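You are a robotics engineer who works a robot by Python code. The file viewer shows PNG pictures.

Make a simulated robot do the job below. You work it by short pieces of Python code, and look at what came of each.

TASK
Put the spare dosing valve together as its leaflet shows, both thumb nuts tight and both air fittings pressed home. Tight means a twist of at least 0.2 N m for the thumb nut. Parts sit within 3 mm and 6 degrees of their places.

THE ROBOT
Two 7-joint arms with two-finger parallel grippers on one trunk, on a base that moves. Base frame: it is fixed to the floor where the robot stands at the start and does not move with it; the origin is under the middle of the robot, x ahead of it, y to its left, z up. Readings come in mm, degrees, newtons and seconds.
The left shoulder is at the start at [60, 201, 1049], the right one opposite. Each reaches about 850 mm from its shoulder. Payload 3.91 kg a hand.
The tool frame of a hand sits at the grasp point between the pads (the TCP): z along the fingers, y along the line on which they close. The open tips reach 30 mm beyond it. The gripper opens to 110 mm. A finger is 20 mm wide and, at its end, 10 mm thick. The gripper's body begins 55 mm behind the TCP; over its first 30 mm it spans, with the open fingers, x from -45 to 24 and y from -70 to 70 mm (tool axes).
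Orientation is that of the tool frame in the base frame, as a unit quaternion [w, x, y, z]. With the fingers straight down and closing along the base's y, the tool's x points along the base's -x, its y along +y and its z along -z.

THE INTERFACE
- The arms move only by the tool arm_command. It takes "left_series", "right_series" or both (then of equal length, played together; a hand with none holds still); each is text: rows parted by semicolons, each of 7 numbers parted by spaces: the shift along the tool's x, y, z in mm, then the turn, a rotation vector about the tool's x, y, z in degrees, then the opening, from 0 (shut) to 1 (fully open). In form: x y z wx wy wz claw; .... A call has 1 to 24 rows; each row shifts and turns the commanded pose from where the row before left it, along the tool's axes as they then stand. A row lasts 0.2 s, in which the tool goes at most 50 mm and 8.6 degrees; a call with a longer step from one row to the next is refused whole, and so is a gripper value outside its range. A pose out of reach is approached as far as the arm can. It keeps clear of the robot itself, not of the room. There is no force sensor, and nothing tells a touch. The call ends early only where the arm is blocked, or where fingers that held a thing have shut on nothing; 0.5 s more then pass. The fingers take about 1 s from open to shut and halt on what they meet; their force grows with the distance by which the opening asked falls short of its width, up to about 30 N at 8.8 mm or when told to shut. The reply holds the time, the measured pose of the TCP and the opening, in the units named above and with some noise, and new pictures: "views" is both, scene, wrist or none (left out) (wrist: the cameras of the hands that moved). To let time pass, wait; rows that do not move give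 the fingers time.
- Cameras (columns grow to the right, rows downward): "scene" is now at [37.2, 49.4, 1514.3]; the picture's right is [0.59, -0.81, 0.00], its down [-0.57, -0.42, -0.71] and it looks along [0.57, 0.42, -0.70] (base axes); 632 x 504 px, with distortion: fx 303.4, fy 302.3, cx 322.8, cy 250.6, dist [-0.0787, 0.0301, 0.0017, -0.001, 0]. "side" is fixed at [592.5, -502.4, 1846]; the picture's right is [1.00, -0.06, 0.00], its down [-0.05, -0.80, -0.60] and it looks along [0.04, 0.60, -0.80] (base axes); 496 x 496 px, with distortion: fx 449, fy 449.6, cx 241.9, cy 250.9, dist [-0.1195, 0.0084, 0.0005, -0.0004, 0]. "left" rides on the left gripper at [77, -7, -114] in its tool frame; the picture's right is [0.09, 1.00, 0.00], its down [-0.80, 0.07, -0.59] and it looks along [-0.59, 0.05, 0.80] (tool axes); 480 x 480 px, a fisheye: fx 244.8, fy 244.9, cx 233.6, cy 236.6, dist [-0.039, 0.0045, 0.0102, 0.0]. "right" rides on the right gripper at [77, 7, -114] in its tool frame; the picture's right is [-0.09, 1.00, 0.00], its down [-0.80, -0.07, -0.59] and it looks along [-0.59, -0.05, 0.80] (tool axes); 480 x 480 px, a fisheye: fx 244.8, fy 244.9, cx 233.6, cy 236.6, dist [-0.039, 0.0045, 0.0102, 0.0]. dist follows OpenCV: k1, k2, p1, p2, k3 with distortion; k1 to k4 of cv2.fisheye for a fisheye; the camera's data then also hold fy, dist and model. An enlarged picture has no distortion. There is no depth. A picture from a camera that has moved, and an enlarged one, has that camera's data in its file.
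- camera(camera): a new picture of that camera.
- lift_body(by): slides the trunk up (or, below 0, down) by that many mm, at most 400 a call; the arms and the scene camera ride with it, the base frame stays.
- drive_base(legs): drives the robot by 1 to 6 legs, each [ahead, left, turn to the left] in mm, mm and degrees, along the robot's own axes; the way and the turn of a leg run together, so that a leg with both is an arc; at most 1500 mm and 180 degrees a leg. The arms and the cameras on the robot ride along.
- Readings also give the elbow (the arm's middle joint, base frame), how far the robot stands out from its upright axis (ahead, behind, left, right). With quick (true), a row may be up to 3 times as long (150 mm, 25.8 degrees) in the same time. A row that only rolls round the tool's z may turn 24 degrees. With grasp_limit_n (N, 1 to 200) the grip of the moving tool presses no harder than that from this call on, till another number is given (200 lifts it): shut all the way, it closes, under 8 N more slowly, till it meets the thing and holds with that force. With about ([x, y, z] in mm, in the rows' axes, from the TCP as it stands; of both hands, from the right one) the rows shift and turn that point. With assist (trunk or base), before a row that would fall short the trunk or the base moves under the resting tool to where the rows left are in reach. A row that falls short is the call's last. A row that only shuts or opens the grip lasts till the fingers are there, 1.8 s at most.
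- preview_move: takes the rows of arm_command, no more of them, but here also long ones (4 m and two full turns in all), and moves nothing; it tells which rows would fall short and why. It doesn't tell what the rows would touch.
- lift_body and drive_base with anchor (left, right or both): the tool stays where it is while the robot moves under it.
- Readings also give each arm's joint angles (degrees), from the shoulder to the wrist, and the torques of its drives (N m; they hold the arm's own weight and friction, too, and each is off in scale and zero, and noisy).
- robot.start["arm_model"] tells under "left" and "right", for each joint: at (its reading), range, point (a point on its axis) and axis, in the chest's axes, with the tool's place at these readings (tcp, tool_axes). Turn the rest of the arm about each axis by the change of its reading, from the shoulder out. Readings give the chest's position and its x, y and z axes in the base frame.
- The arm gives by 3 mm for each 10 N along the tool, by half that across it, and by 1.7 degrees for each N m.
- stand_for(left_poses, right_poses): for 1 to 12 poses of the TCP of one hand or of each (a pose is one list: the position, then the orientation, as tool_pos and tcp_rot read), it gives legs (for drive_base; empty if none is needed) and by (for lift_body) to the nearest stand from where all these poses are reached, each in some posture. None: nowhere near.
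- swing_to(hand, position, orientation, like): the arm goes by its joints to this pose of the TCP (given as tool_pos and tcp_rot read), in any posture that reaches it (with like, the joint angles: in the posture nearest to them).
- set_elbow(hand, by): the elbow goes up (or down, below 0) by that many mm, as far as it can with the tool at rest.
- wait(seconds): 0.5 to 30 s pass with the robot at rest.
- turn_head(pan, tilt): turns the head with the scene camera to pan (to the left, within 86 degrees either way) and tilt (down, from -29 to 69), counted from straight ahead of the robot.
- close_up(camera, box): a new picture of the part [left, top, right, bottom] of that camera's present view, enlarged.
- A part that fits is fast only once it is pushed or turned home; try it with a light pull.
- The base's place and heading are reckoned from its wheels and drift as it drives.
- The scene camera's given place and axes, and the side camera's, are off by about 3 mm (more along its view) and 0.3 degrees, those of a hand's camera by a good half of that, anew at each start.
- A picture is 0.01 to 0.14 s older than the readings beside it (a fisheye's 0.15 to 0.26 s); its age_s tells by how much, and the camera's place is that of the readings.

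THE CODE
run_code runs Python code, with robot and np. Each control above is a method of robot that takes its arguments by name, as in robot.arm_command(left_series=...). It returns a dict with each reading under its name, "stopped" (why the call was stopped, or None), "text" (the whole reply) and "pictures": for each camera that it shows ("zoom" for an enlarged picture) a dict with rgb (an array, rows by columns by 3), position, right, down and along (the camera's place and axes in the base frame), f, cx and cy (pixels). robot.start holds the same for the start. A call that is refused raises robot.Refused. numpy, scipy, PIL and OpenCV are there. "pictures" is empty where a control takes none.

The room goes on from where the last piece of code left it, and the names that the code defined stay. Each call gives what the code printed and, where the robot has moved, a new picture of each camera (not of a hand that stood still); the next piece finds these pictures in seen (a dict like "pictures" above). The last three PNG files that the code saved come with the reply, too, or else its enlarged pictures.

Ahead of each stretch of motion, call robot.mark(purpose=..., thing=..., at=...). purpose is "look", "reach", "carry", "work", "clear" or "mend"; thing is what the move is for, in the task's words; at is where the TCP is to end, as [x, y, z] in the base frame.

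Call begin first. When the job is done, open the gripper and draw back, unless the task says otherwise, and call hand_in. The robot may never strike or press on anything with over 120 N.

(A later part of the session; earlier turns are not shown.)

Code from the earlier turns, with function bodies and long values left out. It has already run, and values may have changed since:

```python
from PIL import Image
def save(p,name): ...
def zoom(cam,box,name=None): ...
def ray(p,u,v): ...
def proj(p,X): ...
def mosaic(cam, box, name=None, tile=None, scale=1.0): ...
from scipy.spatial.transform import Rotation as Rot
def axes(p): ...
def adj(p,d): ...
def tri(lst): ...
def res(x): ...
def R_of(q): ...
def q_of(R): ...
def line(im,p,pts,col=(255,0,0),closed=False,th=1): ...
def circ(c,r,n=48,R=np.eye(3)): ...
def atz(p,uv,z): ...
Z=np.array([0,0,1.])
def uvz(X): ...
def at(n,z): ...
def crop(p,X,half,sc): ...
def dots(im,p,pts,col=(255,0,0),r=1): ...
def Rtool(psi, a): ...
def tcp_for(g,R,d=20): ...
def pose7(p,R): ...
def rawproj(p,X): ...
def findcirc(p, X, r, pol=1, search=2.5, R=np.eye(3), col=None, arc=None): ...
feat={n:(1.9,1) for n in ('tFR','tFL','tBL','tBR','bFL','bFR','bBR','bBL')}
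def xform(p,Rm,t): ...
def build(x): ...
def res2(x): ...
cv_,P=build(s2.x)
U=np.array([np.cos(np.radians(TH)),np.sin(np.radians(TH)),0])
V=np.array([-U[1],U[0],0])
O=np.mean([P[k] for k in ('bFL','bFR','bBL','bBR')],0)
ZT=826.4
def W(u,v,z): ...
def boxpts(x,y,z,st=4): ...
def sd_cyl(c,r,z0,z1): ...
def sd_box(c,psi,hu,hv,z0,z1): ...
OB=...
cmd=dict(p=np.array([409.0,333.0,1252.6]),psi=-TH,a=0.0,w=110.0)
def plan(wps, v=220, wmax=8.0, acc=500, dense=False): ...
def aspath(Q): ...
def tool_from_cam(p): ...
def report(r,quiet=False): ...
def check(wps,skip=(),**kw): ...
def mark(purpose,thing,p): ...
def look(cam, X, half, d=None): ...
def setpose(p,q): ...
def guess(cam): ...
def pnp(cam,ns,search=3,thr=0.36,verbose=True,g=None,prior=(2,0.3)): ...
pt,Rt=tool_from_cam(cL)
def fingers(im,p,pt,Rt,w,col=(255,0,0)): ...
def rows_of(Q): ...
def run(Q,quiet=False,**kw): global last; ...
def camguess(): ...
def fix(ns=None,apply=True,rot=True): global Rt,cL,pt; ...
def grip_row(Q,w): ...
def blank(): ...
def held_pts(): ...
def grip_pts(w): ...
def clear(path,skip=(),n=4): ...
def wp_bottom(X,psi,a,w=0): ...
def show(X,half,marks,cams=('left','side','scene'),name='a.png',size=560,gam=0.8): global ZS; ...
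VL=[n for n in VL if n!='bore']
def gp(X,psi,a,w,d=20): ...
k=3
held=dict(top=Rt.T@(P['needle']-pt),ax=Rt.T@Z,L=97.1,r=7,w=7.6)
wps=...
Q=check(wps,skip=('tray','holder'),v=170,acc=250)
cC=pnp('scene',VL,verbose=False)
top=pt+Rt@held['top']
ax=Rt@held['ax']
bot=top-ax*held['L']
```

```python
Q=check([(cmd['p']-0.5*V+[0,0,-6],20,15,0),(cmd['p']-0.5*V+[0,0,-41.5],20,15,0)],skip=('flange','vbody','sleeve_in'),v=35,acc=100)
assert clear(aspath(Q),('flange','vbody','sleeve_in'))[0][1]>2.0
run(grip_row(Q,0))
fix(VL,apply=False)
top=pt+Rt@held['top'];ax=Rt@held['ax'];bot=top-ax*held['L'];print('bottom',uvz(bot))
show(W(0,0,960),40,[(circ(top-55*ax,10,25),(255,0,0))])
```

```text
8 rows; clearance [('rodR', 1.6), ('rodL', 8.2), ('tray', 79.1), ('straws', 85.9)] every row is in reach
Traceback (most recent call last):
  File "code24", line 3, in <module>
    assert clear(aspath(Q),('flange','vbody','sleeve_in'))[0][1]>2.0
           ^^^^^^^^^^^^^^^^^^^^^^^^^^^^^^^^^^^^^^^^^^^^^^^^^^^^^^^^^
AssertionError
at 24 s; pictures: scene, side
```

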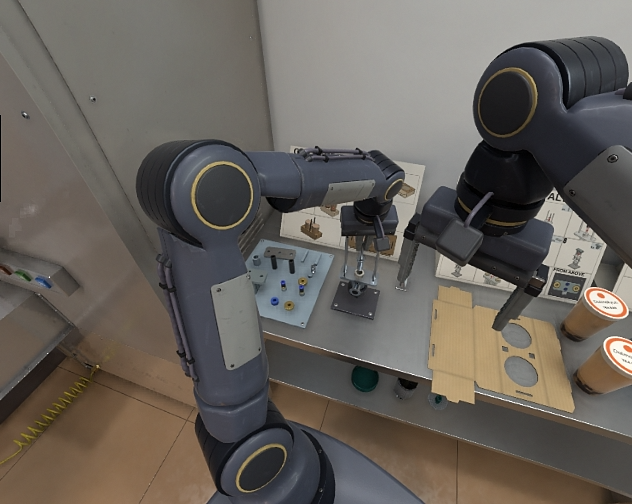

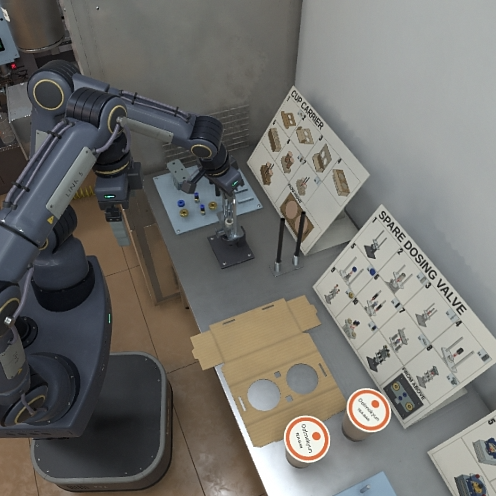

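```python
Q=check([(cmd['p']-0.5*V+[0,0,-6],20,15,0),(cmd['p']-0.5*V+[0,0,-39],20,15,0)],skip=('flange','vbody','sleeve_in'),v=35,acc=100)
run(grip_row(Q,0))
fix(VL,apply=False)
top=pt+Rt@held['top'];ax=Rt@held['ax'];bot=top-ax*held['L'];print('bottom',uvz(bot))
show(W(0,0,960),40,[(circ(top-55*ax,10,25),(255,0,0))],size=440)
```

```text
8 rows; clearance [('rodR', 3.7), ('rodL', 10.3), ('tray', 81.6), ('straws', 86.9)] every row is in reach
t 26.2 cmd [  -3.23   -3.72 1015.1 ] read-cmd [-2.87  2.88 -1.1 ] cam-cmd [-2.39  4.99 -2.54] rot [ 0.03 -0.14  0.1 ] grip 6.8 
   q [-12.6, 20.9, -12.0, 98.0, -31.8, 53.8, 56.0] tau [-4.36, -11.07, 1.6, -6.63, -0.24, -0.25, 0.02] elbow [-301.  116. 1354.] chest z 1048.7
left pnp [ 0.01 -0.06 -0.06  0.02 -0.    0.  ] {'bFL': 0.05, 'bFR': 0.03, 'tFR': 0.11, 'fit1': 0.04, 'fit2': 0.04}
true-cmd [-2.12  2.03  2.  ] rot [ 0.12 -0.12  0.08] true uvz [  -4.57   -1.11 1017.1 ] true-reported [ 0.28 -2.95  4.54]
bottom [  0.43   0.75 910.02]
at 26 s; pictures: scene, left, side, a.png
```

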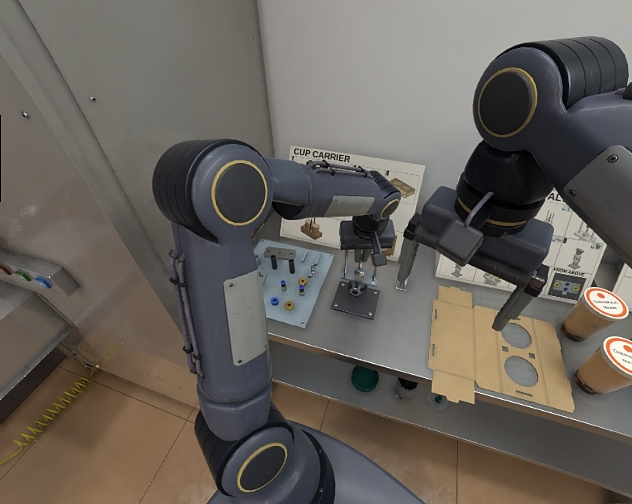

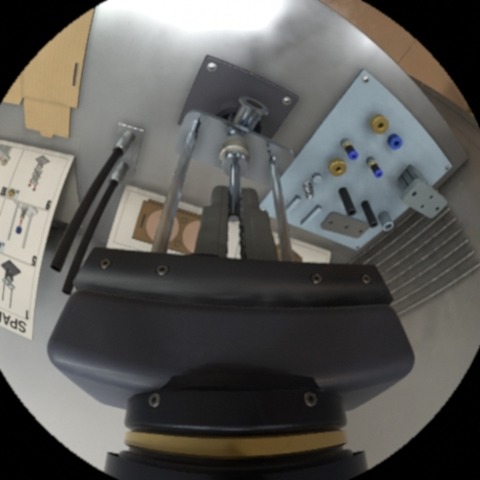

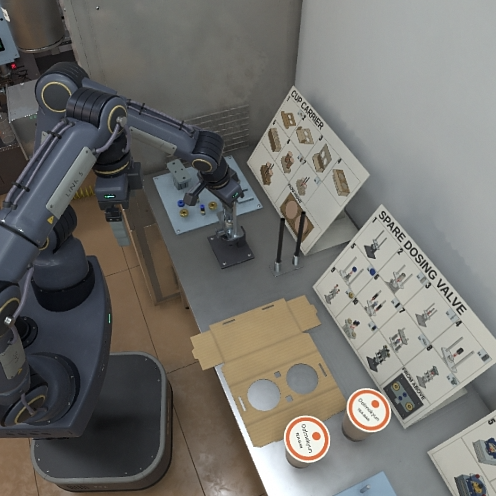

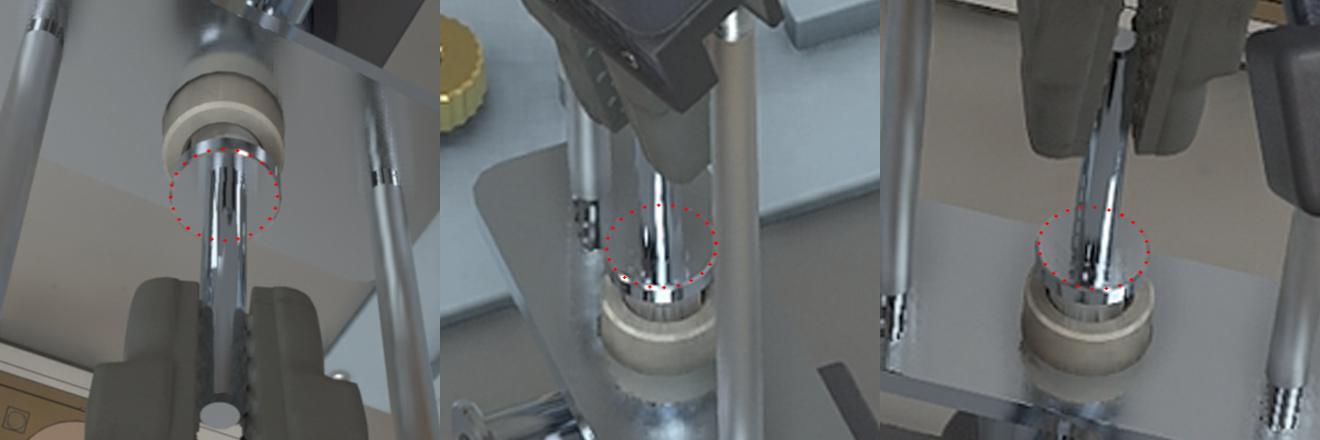

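```python
mark('clear','needle',cmd['p']+[-20,0,25])
run(grip_row([],26),quiet=True);held={}
OB['needle_in']=sd_cyl(O,3.8,900,999.3)
cmd['p']=cmd['p']+np.array([-0.6,1.0,1.0])
wps=[gp(W(-22,2,1022),15,17,26),gp(W(-38,50,1022),10,20,27),gp(W(30,135,950),2,25,28,25),gp(at('spring',880),0,25,28,25),gp(at('spring',857),0,25,28,25)]
Q=check(wps,v=160,acc=350)
print(clear([(gp(at('spring',842),0,25,28,25)[0],Rtool(0,25),28)],('spring',)))
assert clear(aspath(plan(wps,dense=True)))[0][1]>3
mark('reach','spring',gp(at('spring',842),0,25,28,25)[0])
run(grip_row(Q,28))
fix(apply=False)
print('spring top in tool',Rt.T@(P['spring']-pt))
cC=pnp('scene',VL,verbose=False)
show(W(0,0,972),40,[(circ(W(0,0.3,999.2),3.0,13),(255,0,0)),(circ(W(0,0.3,944.2),10,25),(0,255,0))],cams=('side','scene'),name='b.png')
show(at('spring',845),25,[(circ(P['spring'],7.3,17),(255,0,0))],cams=('left',),size=440)
```

```text
13 rows; clearance [('rodR', 1.6), ('rodL', 6.1), ('spring', 6.8), ('needle_in', 8.0)] every row is in reach
[('tray', 6.8), ('pin', 10.9), ('bar2', 20.3), ('sp2', 21.3)]
Traceback (most recent call last):
  File "code26", line 9, in <module>
    assert clear(aspath(plan(wps,dense=True)))[0][1]>3
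           ^^^^^^^^^^^^^^^^^^^^^^^^^^^^^^^^^^^^^^^^^^^
AssertionError
at 27 s; pictures: scene, left, side
```

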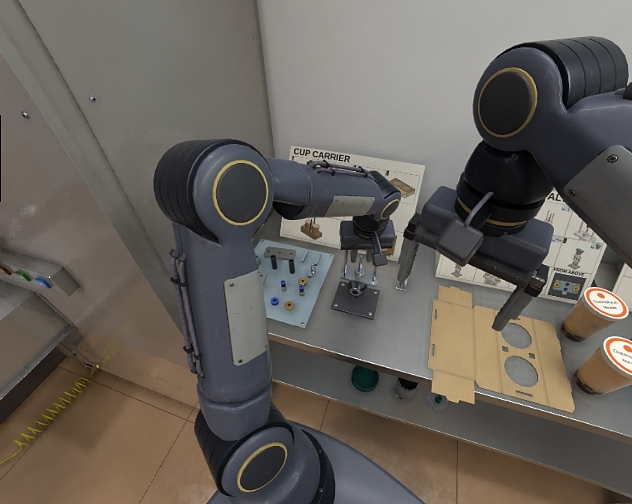

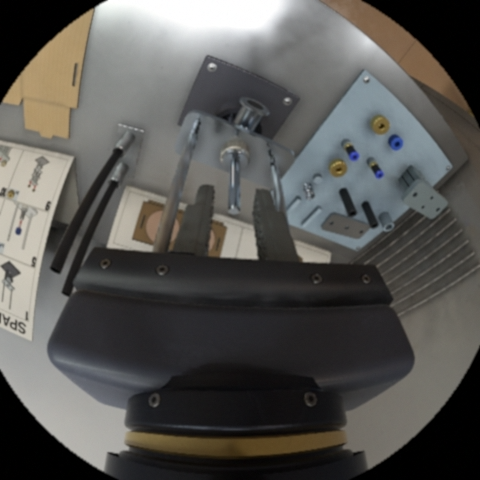

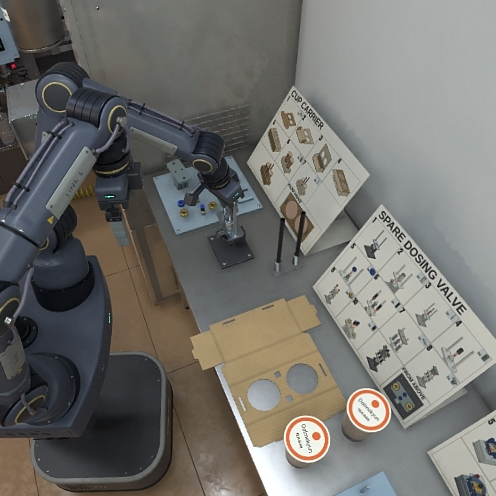

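```python
fix(VL,apply=True,rot=False)
wps=[gp(W(-22,3,1022),12,17,24),gp(W(-42,20,1028),10,19,26),gp(W(-36,70,1016),7,21,27),gp(W(30,135,950),2,25,28,25),gp(at('spring',880),0,25,28,25),gp(at('spring',857),0,25,28,25)]
Q=check(wps,v=160,acc=350)
D=aspath(plan(wps,dense=True,v=160,acc=350));cl=[clear([d])[0] for d in D];print(cl[:18])
assert min(c[1] for c in cl)>=min(3,cl[0][1]-0.3)
mark('reach','spring',gp(at('spring',842),0,25,28,25)[0])
run(grip_row(Q,28))
fix(apply=False)
print('spring top in tool',Rt.T@(P['spring']-pt))
cC=pnp('scene',VL,verbose=False)
show(W(0,0,972),40,[(circ(W(0,0.3,999.2),3.0,13),(255,0,0)),(circ(W(0,0.3,944.2),10,25),(0,255,0))],cams=('side','scene'),name='b.png')
show(at('spring',845),25,[(circ(P['spring'],7.3,17),(255,0,0))],cams=('left',),size=440)
Image.open('b.png').save('b.png')
```

```text
left pnp [ 0.28 -0.13 -0.14  0.03  0.05  0.02] {'bFL': 0.05, 'bFR': 0.02, 'tFR': 0.08, 'fit1': 0.05, 'fit2': 0.01}
true-cmd [-0.82  0.63 -0.89] rot [ 0.14 -0.01  0.1 ] true uvz [  -4.04   -1.72 1015.21] true-reported [ 0.67 -3.4   2.46]
13 rows; clearance [('rodR', 2.6), ('rodL', 5.4), ('spring', 6.8), ('needle_in', 7.4)] every row is in reach
[('rodR', 2.6), ('rodR', 2.8), ('rodR', 3.0), ('rodR', 3.5), ('rodR', 4.2), ('rodR', 5.3), ('rodR', 6.7), ('rodR', 8.7), ('rodR', 12.1), ('rodL', 16.7), ('rodL', 20.9), ('rodL', 25.2), ('rodL', 28.3), ('rodL', 29.3), ('rodL', 27.9), ('rodL', 24.7), ('rodL', 22.5), ('rodL', 20.1)]
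t 30.0 cmd [ 50.7  147.06 879.66] read-cmd [-1.68  2.07  0.84] cam-cmd [-1.31  3.76  0.77] rot [ 0.13 -0.11  0.26] grip 27.1 
   q [16.2, 30.3, -14.4, 102.2, -21.3, 14.7, 7.3] tau [-4.15, -11.74, 0.77, -3.62, 0.0, -0.18, 0.07] elbow [-240.  158. 1308.] chest z 1048.9
left pnp [ 0.01 -0.01  0.02  0.    0.01  0.  ] {'tBL': 0.05, 'bBL': 0.04, 'fit1': 0.06, 'fit2': 0.05, 'sp1': 0.07, 'sp2': 0.09}
true-cmd [-0.82  0.71  2.48] rot [ 0.04 -0.02  0.24] true uvz [ 50.15 147.99 882.14] true-reported [ 0.49 -3.06  1.71]
spring top in tool [ 3.78 -1.   34.35]
at 30 s; pictures: scene, left, side, a.png, b.png
```

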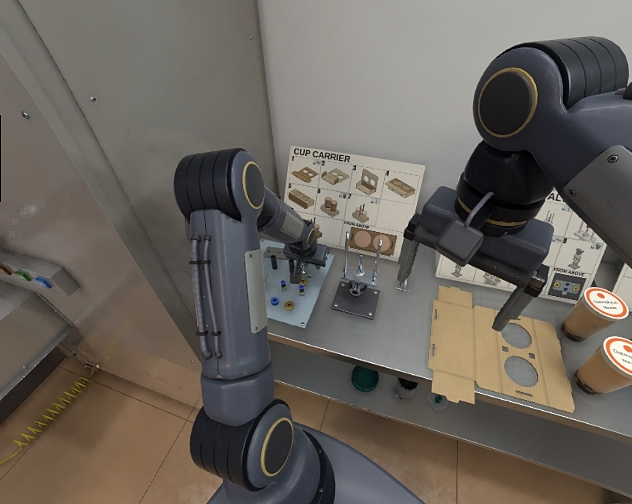

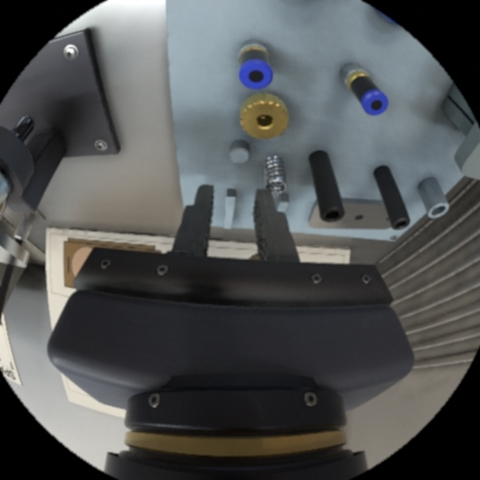

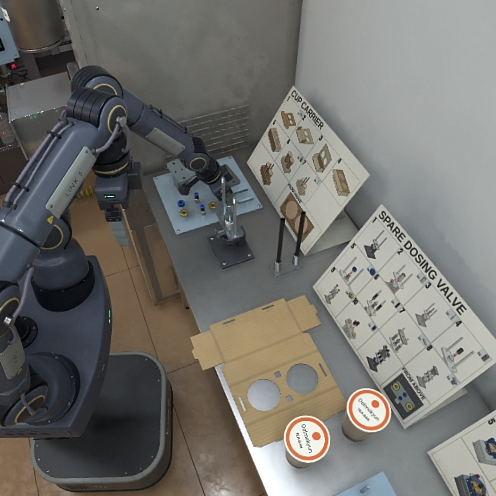

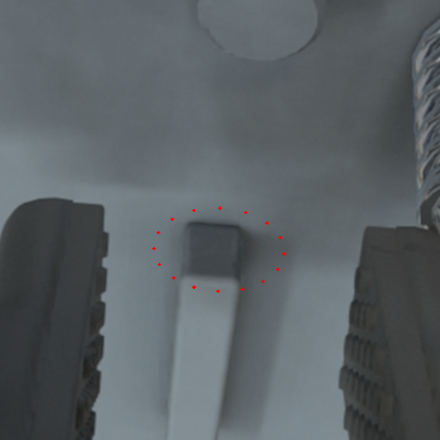

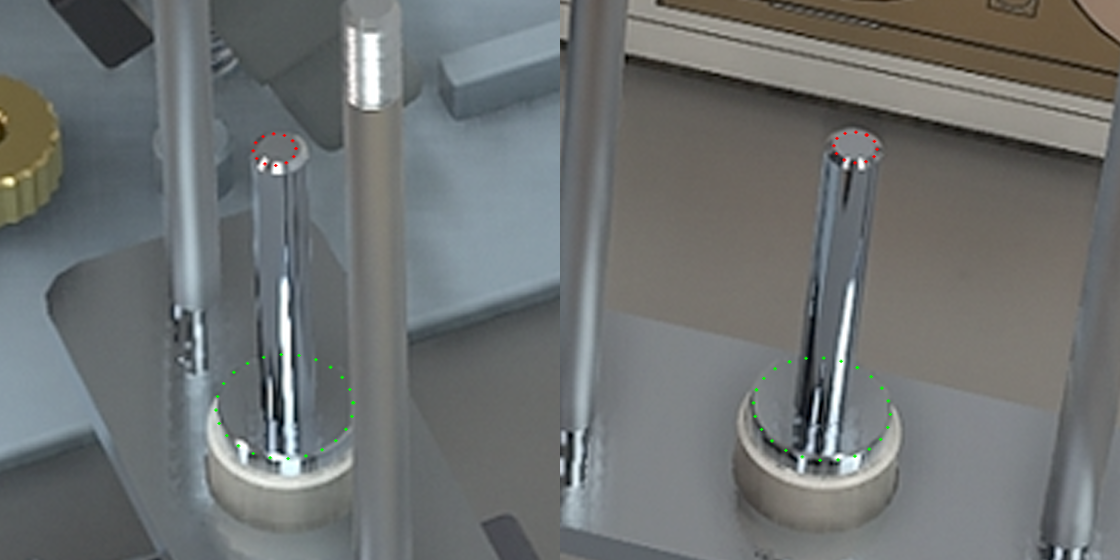

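```python
cR=pnp('right',VL+['sp1','sp2','cylF','cylB','tFL'])
X=P['spring']+25*V
marks=[(circ(P['spring'],7.3,17),(255,0,0))]+[(circ(P[n],r,13),(0,255,0)) for n,r in (('nut1',4.5),('nut2',4.5),('blue',4.4),('sp1',4.3),('sp2',4.3),('plL',4.4),('plR',4.4),('fit1',2.8),('fit2',2.8),('cylL',4.4),('cylR',4.4))]
show(X-[0,0,8],25,marks,cams=('left','right','scene'),name='a.png')
show(W(10,220,840),125,marks,cams=('right','scene'),name='b.png',size=700)
```

```text
right pnp [ 4.42  0.1  -0.19 -0.13  0.17 -0.01] {'bFL': 0.05, 'bFR': 0.05, 'bBL': 0.1, 'tFR': 0.04, 'tBR': 0.12, 'fit2': 0.07, 'sp1': 0.24, 'cylF': 0.05, 'cylB': 0.21}
at 30 s; pictures: a.png, b.png
```

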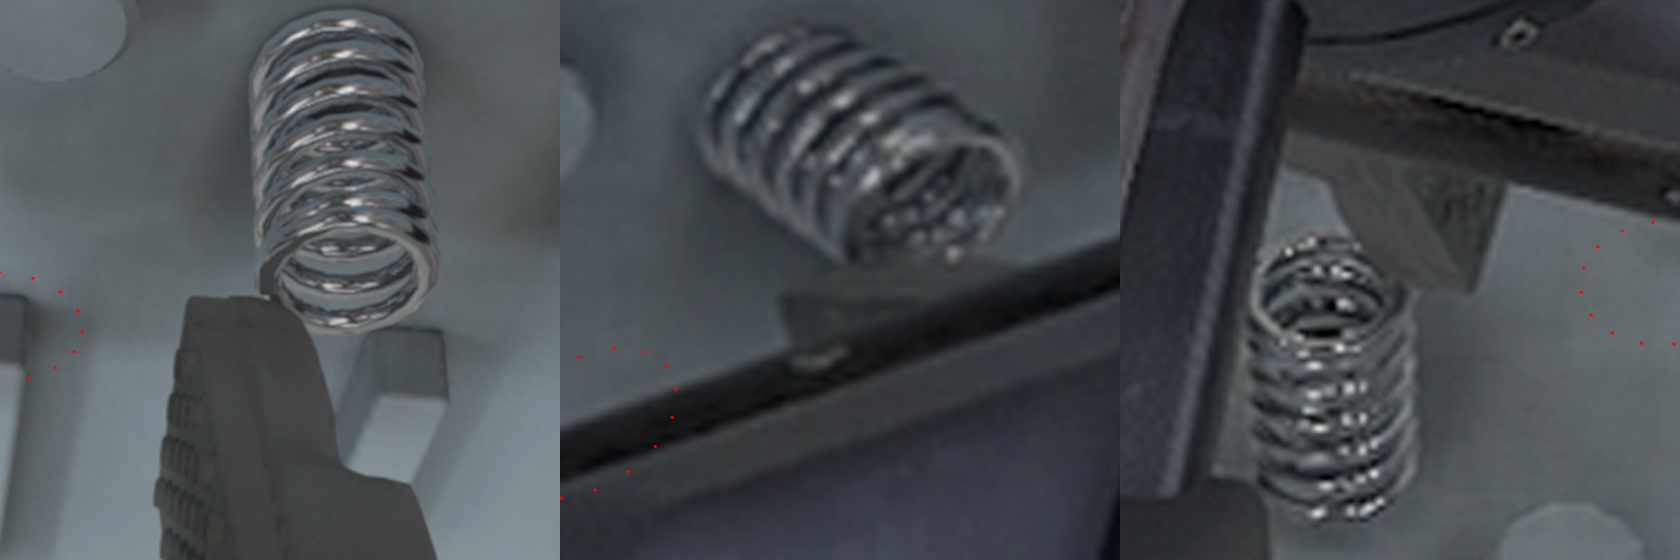

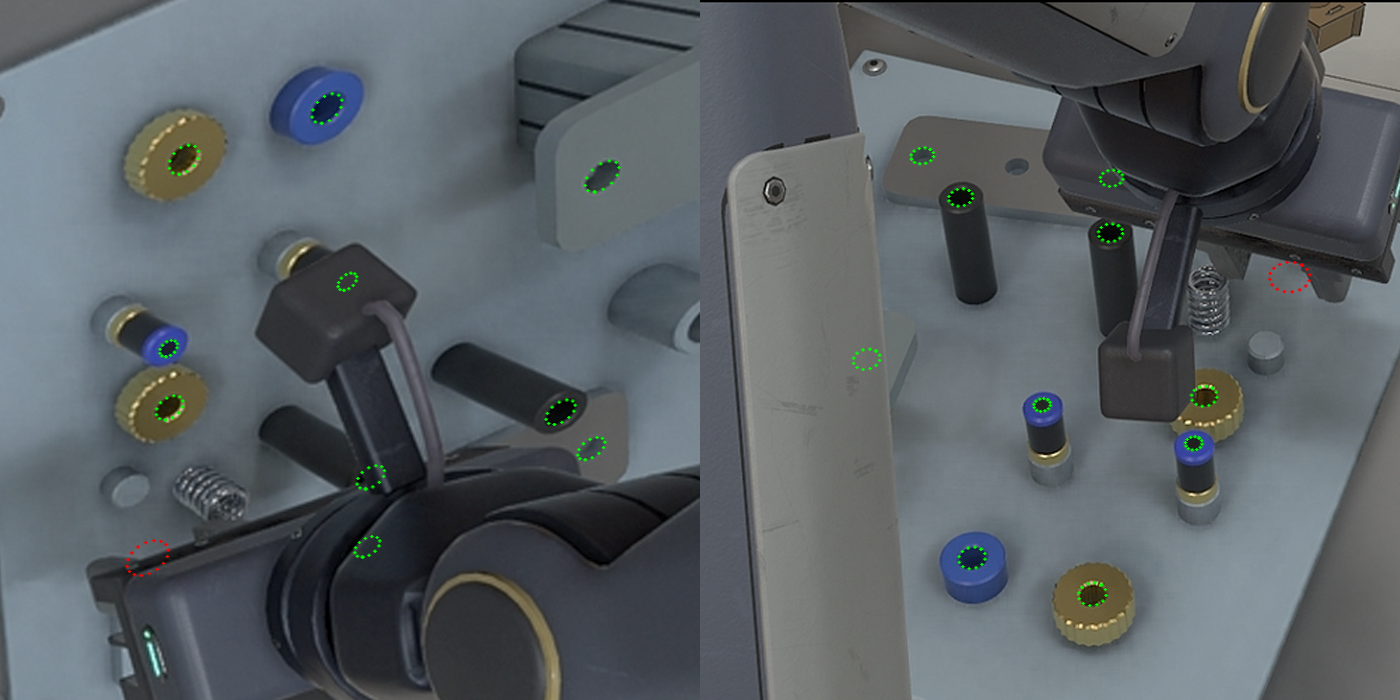

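```python
Xs,e=tri([(ZS['left_c'],(352,279)),(ZS['right_c'],(375,203)),(ZS['scene_c'],(207,295))]);print(uvz(Xs),e,uvz(atz(ZS['left_c'],(352,279),849.4)))
P['spring']=Xs;OB['spring']=sd_cyl(Xs,7.3,ZT,850)
for psi in (0,15,30,45):
    print(psi,clear([(gp(at('spring',842),psi,25,23,25)[0],Rtool(psi,25),23)],('spring',)))
show(Xs-[0,0,10],20,[(circ(Xs,7.3,25),(255,0,0)),(circ(Xs,5.8,25),(255,0,0)),(circ(at('spring',ZT+0.6),7.3,25),(255,0,0))],cams=('left','right','scene'),size=440)
```

```text
Traceback (most recent call last):
  File "code29", line 2, in <module>
    Xs,e=tri([(ZS['left_c'],(352,279)),(ZS['right_c'],(375,203)),(ZS['scene_c'],(207,295))]);print(uvz(Xs),e,uvz(atz(ZS['left_c'],(352,279),849.4)))
               ~~^^^^^^^^^^
KeyError: 'left_c'
at 30 s; pictures: none, as the robot has not moved
```

```python
show(X-[0,0,8],25,[],cams=('left','right','scene'))
Xs,e=tri([(ZS['left_c'],(352,279)),(ZS['right_c'],(375,203)),(ZS['scene_c'],(207,295))]);print(uvz(Xs),e,uvz(atz(ZS['left_c'],(352,279),849.4)))
P['spring']=Xs;OB['spring']=sd_cyl(Xs,7.3,ZT,850)
for psi in (0,15,30,45):
    print(psi,clear([(gp(at('spring',842),psi,25,23,25)[0],Rtool(psi,25),23)],('spring',)))
show(Xs-[0,0,10],20,[(circ(Xs,7.3,25),(255,0,0)),(circ(Xs,5.8,25),(255,0,0)),(circ(at('spring',ZT+0.6),7.3,25),(255,0,0))],cams=('left','right','scene'),size=440)
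```

```text
[ 50.68 175.14 849.73] [np.float64(0.41950615055425317), np.float64(0.07168658632207145), np.float64(0.438700387399663)] [ 51.19 175.69 849.4 ]
0 [('sp2', -4.2), ('pin', -0.8), ('tray', 6.8), ('nut2', 18.6)]
15 [('sp2', -2.4), ('pin', 2.7), ('tray', 6.8), ('nut2', 21.5)]
30 [('sp2', -1.4), ('tray', 6.8), ('pin', 7.4), ('nut2', 20.0)]
45 [('rodL', -0.1), ('sp2', 1.0), ('tray', 6.8), ('flange', 8.2)]
at 30 s; pictures: a.png
```

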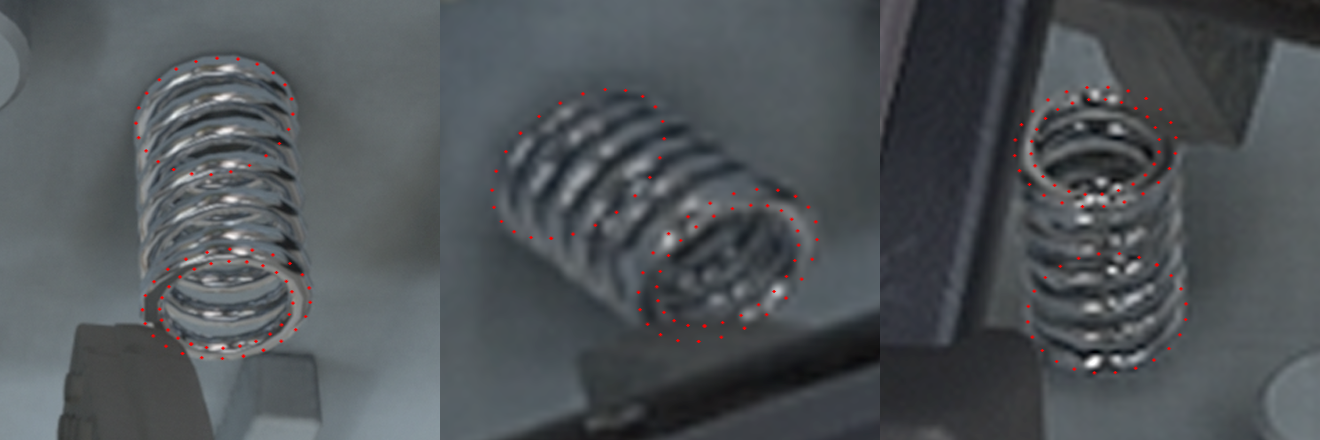

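```python
P['spring']=W(50.8,175.3,849.3)
for a in (0,10,18,25):
    print(a,[(psi,clear([(gp(at('spring',842),psi,a,25,25)[0],Rtool(psi,a),25)],('spring','tray'))[0]) for psi in (-60,-45,-30,40,50,60,70,90)])
blank()
```

```text
0 [(-60, ('pin', 3.1)), (-45, ('pin', 3.0)), (-30, ('pin', 3.0)), (40, ('sp2', -5.3)), (50, ('sp2', -1.7)), (60, ('sp2', 2.9)), (70, ('sp2', 6.9)), (90, ('nut2', 9.8))]
10 [(-60, ('pin', 4.8)), (-45, ('pin', 3.8)), (-30, ('sp2', 1.0)), (40, ('sp2', -3.1)), (50, ('sp2', 0.5)), (60, ('sp2', 3.0)), (70, ('sp2', 6.8)), (90, ('nut2', 9.8))]
18 [(-60, ('sp2', 4.4)), (-45, ('sp2', 0.5)), (-30, ('sp2', -3.3)), (40, ('sp2', -0.5)), (50, ('sp2', 0.2)), (60, ('rodL', -0.3)), (70, ('rodL', -3.0)), (90, ('nut2', 9.6))]
25 [(-60, ('sp2', 0.9)), (-45, ('sp2', -3.2)), (-30, ('sp2', -6.7)), (40, ('sp2', 0.6)), (50, ('rodL', -1.1)), (60, ('flange', -9.8)), (70, ('flange', -11.7)), (90, ('rodL', -2.8))]
at 30 s; pictures: a.png
```

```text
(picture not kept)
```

```python
cmd['p']=cmd['p']+np.array([-0.4,0.4,1.2])
def go(wps,skip=(),mincl=3,endw=True,kw={},**k):
    Q=check(wps,skip=skip,**k);cl=[clear([d],skip)[0] for d in aspath(plan(wps,dense=True,**k))]
    if min(c[1] for c in cl)<min(mincl,cl[0][1]-0.3): print(cl);blank();raise RuntimeError('too close, nothing moved')
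    return run(grip_row(Q,Q[-1,5]) if endw else Q,**kw)
wps=[gp(W(62,152,885),18,17,26,25),gp(W(54,172,892),66,3,25,25),gp(at('spring',878),85,0,25,25),gp(at('spring',859),85,0,25,25)]
mark('reach','spring',gp(at('spring',843),85,0,25,25)[0])
go(wps,v=100,acc=250)
fix(apply=False)
print('spring top in tool',Rt.T@(P['spring']-pt))
cC=pnp('scene',VL,verbose=False)
show(at('spring',845),25,[(circ(P['spring'],7.3,17),(255,0,0))],cams=('left','scene'),size=440)
```

```text
15 rows; clearance [('spring', -0.4), ('sp2', 11.6), ('nut2', 15.3), ('pin', 19.6)] every row is in reach
t 33.5 cmd [ 50.8 175.3 884. ] read-cmd [-1.69  1.9  -1.7 ] cam-cmd [-1.3   2.25 -2.52] rot [-0.28 -0.14  0.29] grip 23.9 
   q [7.8, 41.4, -32.8, 79.4, 5.4, 53.1, 69.7] tau [-5.56, -16.83, -0.4, -5.45, 0.01, -0.09, -0.05] elbow [-194.  112. 1278.] chest z 1048.7
left pnp [ 0.27 -0.13 -0.05  0.05  0.06  0.01] {'tFR': 0.05, 'tBR': 0.06, 'bBL': 0.11, 'fit1': 0.06, 'fit2': 0.02}
true-cmd [ 0.59 -0.22  0.25] rot [-0.32  0.05  0.19] true uvz [ 51.28 174.9  884.25] true-reported [ 1.88 -2.48  2.77]
spring top in tool [-0.54  0.44 34.95]
at 33 s; pictures: scene, left, side, a.png
```

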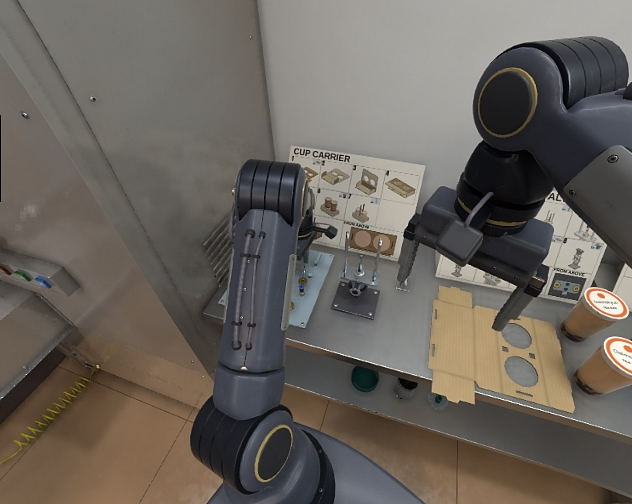

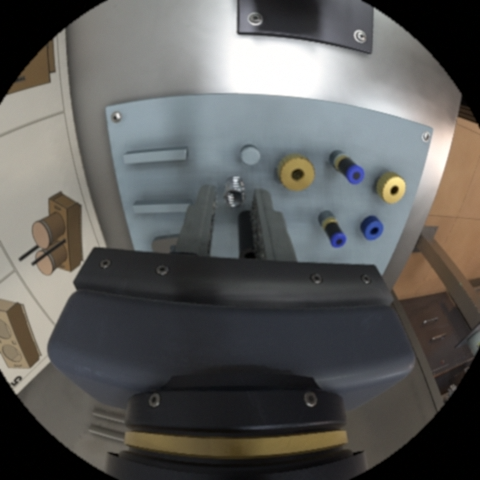

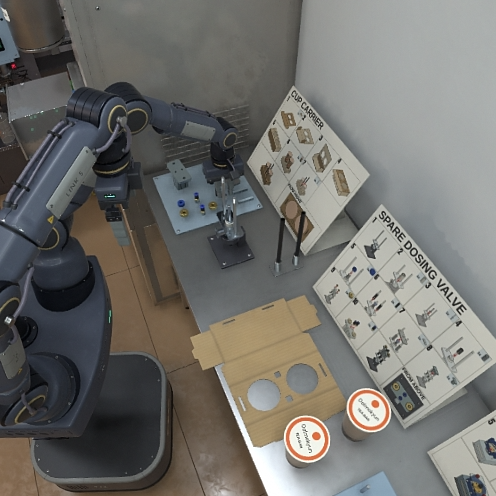

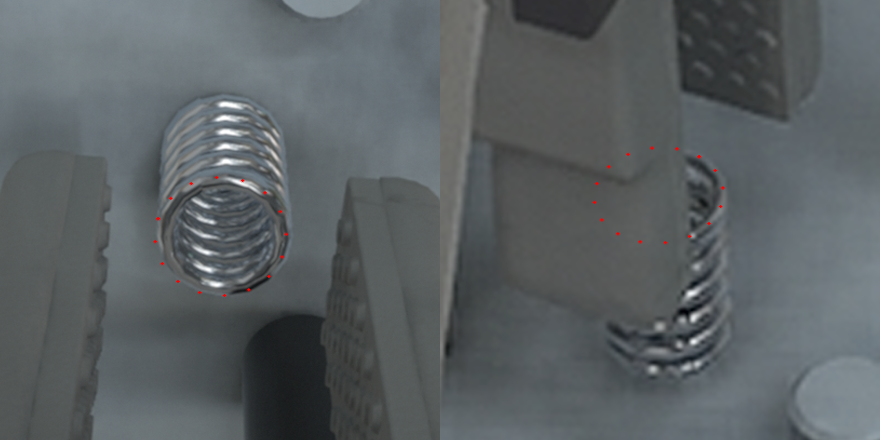

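```python
cmd['p']=(cmd['p']+pt)/2;cmd['R']=Rot.from_matrix([Rt,Rtool(85,0)]).mean().as_matrix()
Q=plan([gp(at('spring',842.5)-0.2*U,85,0,25,25)],v=45,acc=150)
run(grip_row(Q,0),grasp_limit_n=10)
fix(apply=False)
print('spring top in tool',Rt.T@(P['spring']-pt))
show(at('spring',845),25,[(circ(P['spring'],7.3,17),(255,0,0))],cams=('left',),size=440)
```

```text
t 36.1 cmd [ 50.6 175.3 867.5] read-cmd [-1.6  -0.04 -1.8 ] cam-cmd [-2.4   2.2  -3.33] rot [ 0.09 -0.1   0.22] grip 14.8 
   q [8.5, 43.1, -32.5, 80.0, 5.8, 50.7, 69.4] tau [-4.92, -16.15, -0.23, -5.77, 0.12, -0.01, -0.07] elbow [-188.  110. 1273.] chest z 1048.7
left pnp [ 0.22 -0.09 -0.02  0.04  0.04  0.01] {'tFR': 0.06, 'tBR': 0.06, 'bBL': 0.12, 'fit1': 0.06, 'fit2': 0.04}
true-cmd [ 0.49 -0.21 -0.41] rot [ 0.13 -0.    0.1 ] true uvz [ 51.   174.95 867.09] true-reported [ 2.89 -2.41  2.92]
spring top in tool [-0.29  0.24 17.79]
at 36 s; pictures: scene, left, side, a.png
```

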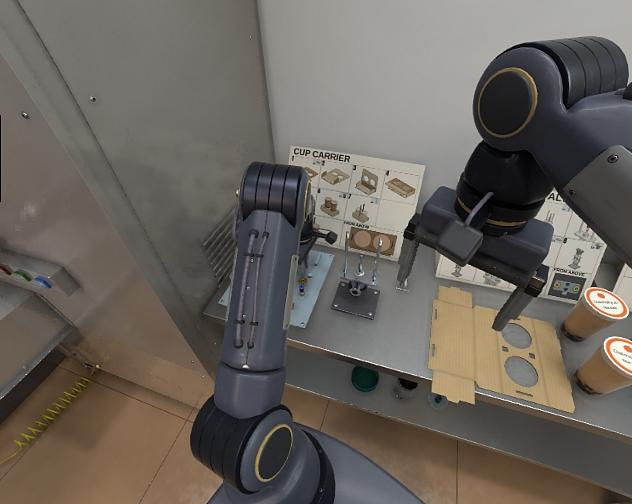

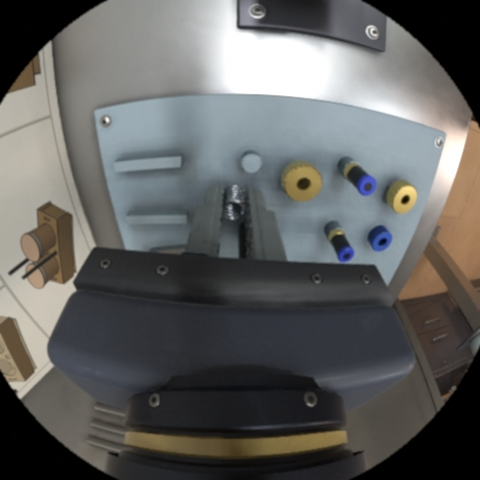

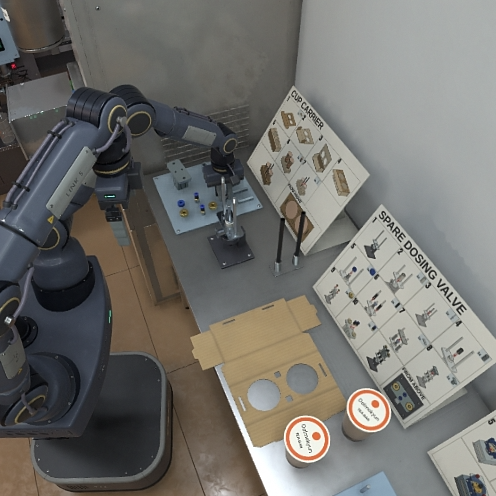

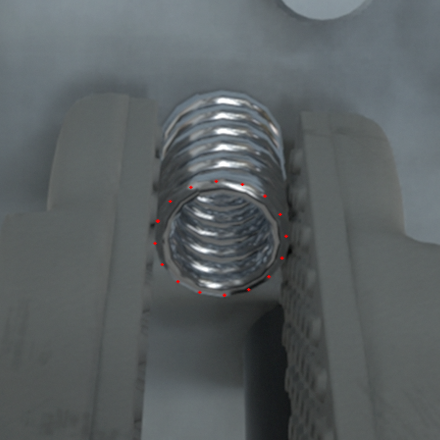

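```python
held=dict(top=Rt.T@(P['spring']-pt),ax=Rt.T@Z,L=22.9,r=7.4);held['top'][1]=0.1;held['ax'][1]=0
del OB['spring']
NT=W(0.4,0.55,999.2)
wps=[(cmd['p']+[0,0,50],85,0,0),wp_bottom(W(40,140,1020),80,0),wp_bottom(W(10,42,1082),73,0),wp_bottom(W(1,4,1055),70,0),wp_bottom(NT+[0,0,22],70,0),wp_bottom(NT+[0,0,4],70,0)]
mark('carry','spring onto the needle',wp_bottom(NT+[0,0,-24],70,0)[0])
go(wps,skip=('tray',),v=170,acc=250)
fix(VL,apply=False)
cC=pnp('scene',VL,verbose=False)
top=pt+Rt@held['top'];ax=Rt@held['ax'];bot=top-ax*held['L'];print('bottom',uvz(bot))
show(W(0,0,1008),25,[(circ(top,7.3,17),(255,0,0)),(circ(bot,7.3,17),(255,0,0)),(circ(NT,3,13),(0,255,0))],size=480)
```

```text
16 rows; clearance [('needle_in', 4.9), ('pin', 10.8), ('rodL', 11.1), ('sp2', 11.6)] every row is in reach
t 39.6 cmd [   0.41    0.29 1043.89] read-cmd [-3.12 -0.08 -1.59] cam-cmd [-3.17  2.38 -2.93] rot [-0.03 -0.07  0.1 ] grip 14.8 
   q [-21.5, 26.8, -31.0, 83.8, -6.9, 70.4, 84.6] tau [-4.88, -11.41, 0.86, -6.62, 0.11, -0.14, 0.02] elbow [-287.   77. 1353.] chest z 1048.7
left pnp [ 0.14 -0.18 -0.1   0.03  0.02  0.  ] {'bFL': 0.03, 'bBR': 0.04, 'tFR': 0.01, 'tBR': 0.02}
true-cmd [-0.6  -0.05  1.53] rot [ 0.03  0.09 -0.03] true uvz [  -0.17    0.43 1045.42] true-reported [ 2.57 -2.43  4.47]
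bottom [  -0.24    0.73 1004.73]
at 40 s; pictures: scene, left, side, a.png
```

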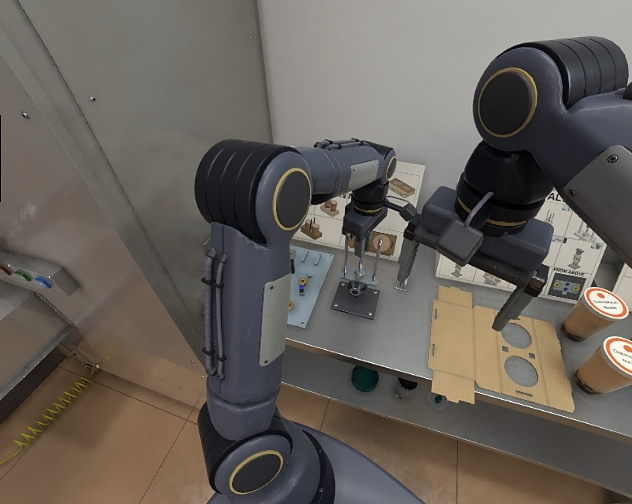

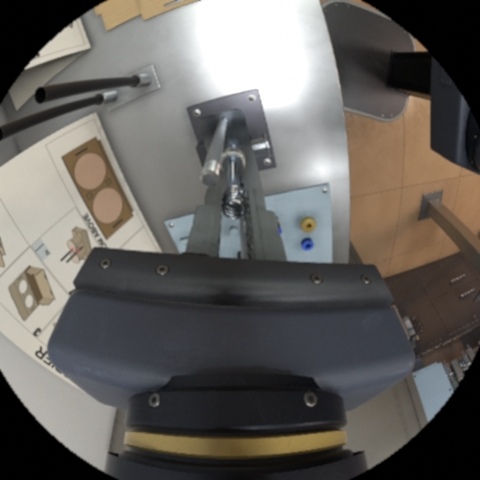

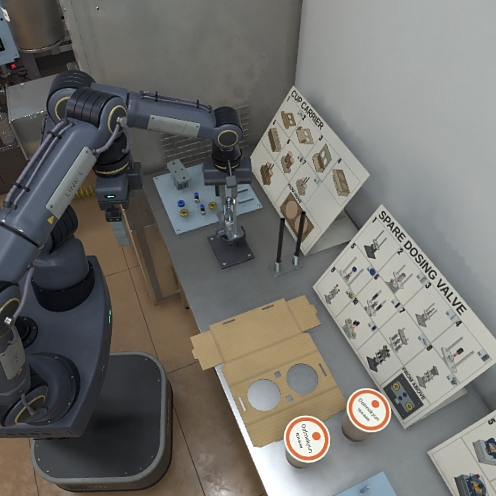

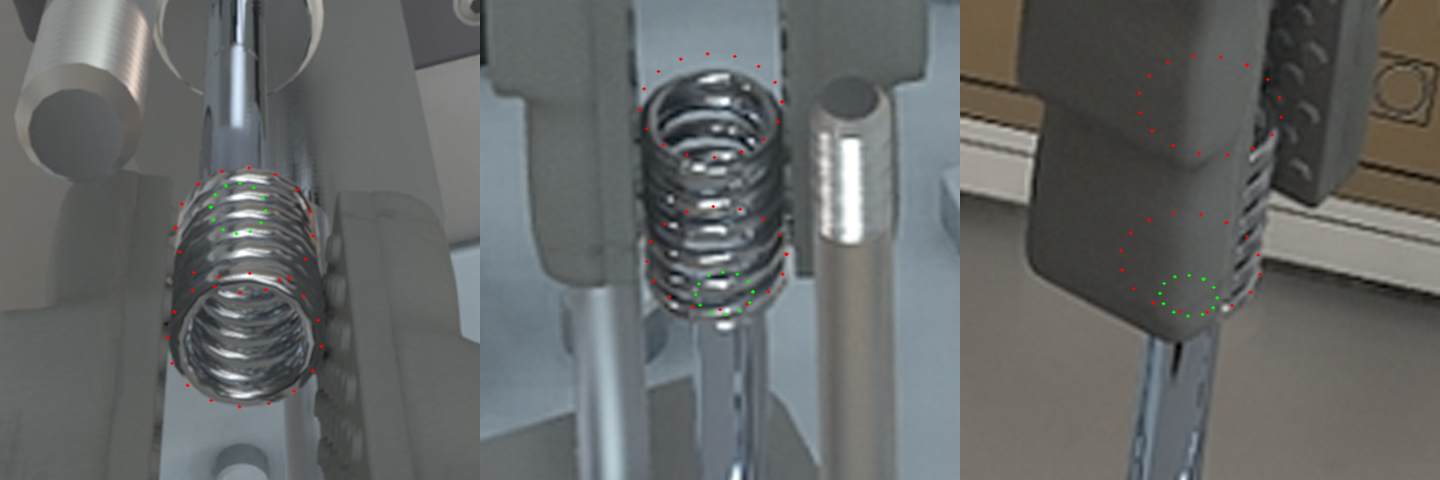

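```python
zl,zs_,zc=ZS['left_c'],ZS['side_c'],ZS['scene_c']
print('rodR pred left',proj(zl,P['rodR']),'side',proj(zs_,P['rodR']))
X1,e=tri([(zl,(75,134)),(zs_,(372,98))]);print(uvz(X1),e)
X1,e=tri([(zl,(247,342)),(zs_,(233,122))]);print(uvz(X1),e,uvz(top))
ims=[]
for n in ('rodL','rodR'):
    show(P[n]-[0,0,3],9,[(circ(P[n],2.65,13),(255,0,0)),(circ(P[n]-[0,0,3],3.8,13),(0,255,0))],cams=('left','side','scene'),size=360,name='b.png');ims.append(np.array(Image.open('b.png')))
show(NT-[0,0,8],12,[(circ(NT,3,13),(255,0,0))]+[(circ(NT-[0,0,k],3.8,13),(0,255,0)) for k in (10,20)],cams=('left','side','scene'),size=360,name='b.png');ims.append(np.array(Image.open('b.png')))
Image.fromarray(np.vstack(ims)).save('b.png')
cS=pnp('side',VL+['tFL','cylF','cylB','cylL','cylR','tBL'],search=1.5)
```

```text
rodR pred left [ 75.2  134.79] side [370.86  99.52]
[   0.48  -37.9  1065.83] [np.float64(0.06486303458061772), np.float64(0.06486303458060419)]
[   0.82    4.16 1021.47] [np.float64(0.41230881425504023), np.float64(0.41230881425528787)] [  -0.19    0.76 1027.63]
side pnp [ 0.49 -0.49 -0.28  0.03  0.01  0.02] {'bFL': 0.07, 'bFR': 0.1, 'bBR': 0.05, 'tFR': 0.08, 'tBR': 0.02, 'fit1': 0.09, 'fit2': 0.15, 'tFL': 0.01, 'cylF': 0.07, 'cylB': 0.17, 'cylL': 0.11, 'cylR': 0.1}
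at 40 s; pictures: b.png
```

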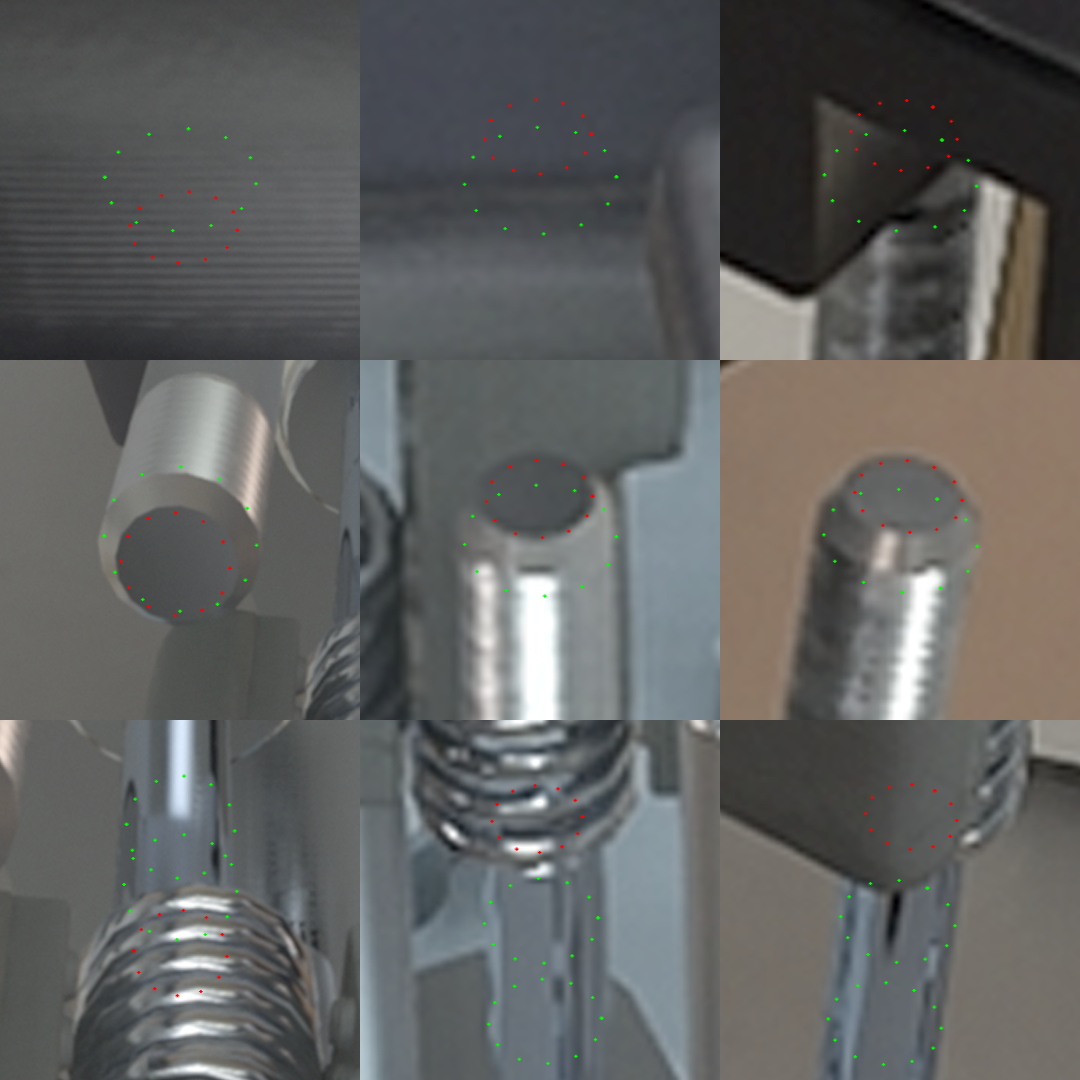

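```python
P['rodR']=W(0.48,-37.75,1065.6);P['rodL']=W(0.3,38.0,1065.6)
feat['rodR']=(2.85,0);feat['rodL']=(2.85,0)
report(robot.wait(seconds=0.5))
fix(VL+['rodR'],apply=False)
cC=pnp('scene',VL,verbose=False)
top=pt+Rt@held['top'];ax=Rt@held['ax'];bot=top-ax*held['L'];print('bottom',uvz(bot))
show(W(0,0,1008),25,[(circ(top,7.3,17),(255,0,0)),(circ(bot,7.3,17),(255,0,0)),(circ(NT-[0,0,12],3.8,13),(0,255,0))],size=480)
```

```text
t 40.1 cmd [   0.41    0.29 1043.89] read-cmd [-3.12 -0.18 -1.19] cam-cmd [-3.11  2.24 -2.56] rot [-0.05 -0.11  0.12] grip 14.8 
   q [-21.6, 26.8, -31.0, 83.7, -6.8, 70.4, 84.6] tau [-4.78, -11.78, 0.7, -6.88, 0.06, -0.01, -0.01] elbow [-287.   77. 1353.] chest z 1048.7
left pnp [ 0.22 -0.23 -0.17  0.04  0.03  0.01] {'bFL': 0.05, 'bBR': 0.05, 'tFR': 0.01, 'tBR': 0.03}
true-cmd [-0.41 -0.19 -1.52] rot [ 0.02  0.06 -0.02] true uvz [  -0.04    0.24 1042.37] true-reported [ 2.7  -2.43  1.05]
bottom [  -0.09    0.53 1001.68]
at 40 s; pictures: scene, side, a.png
```

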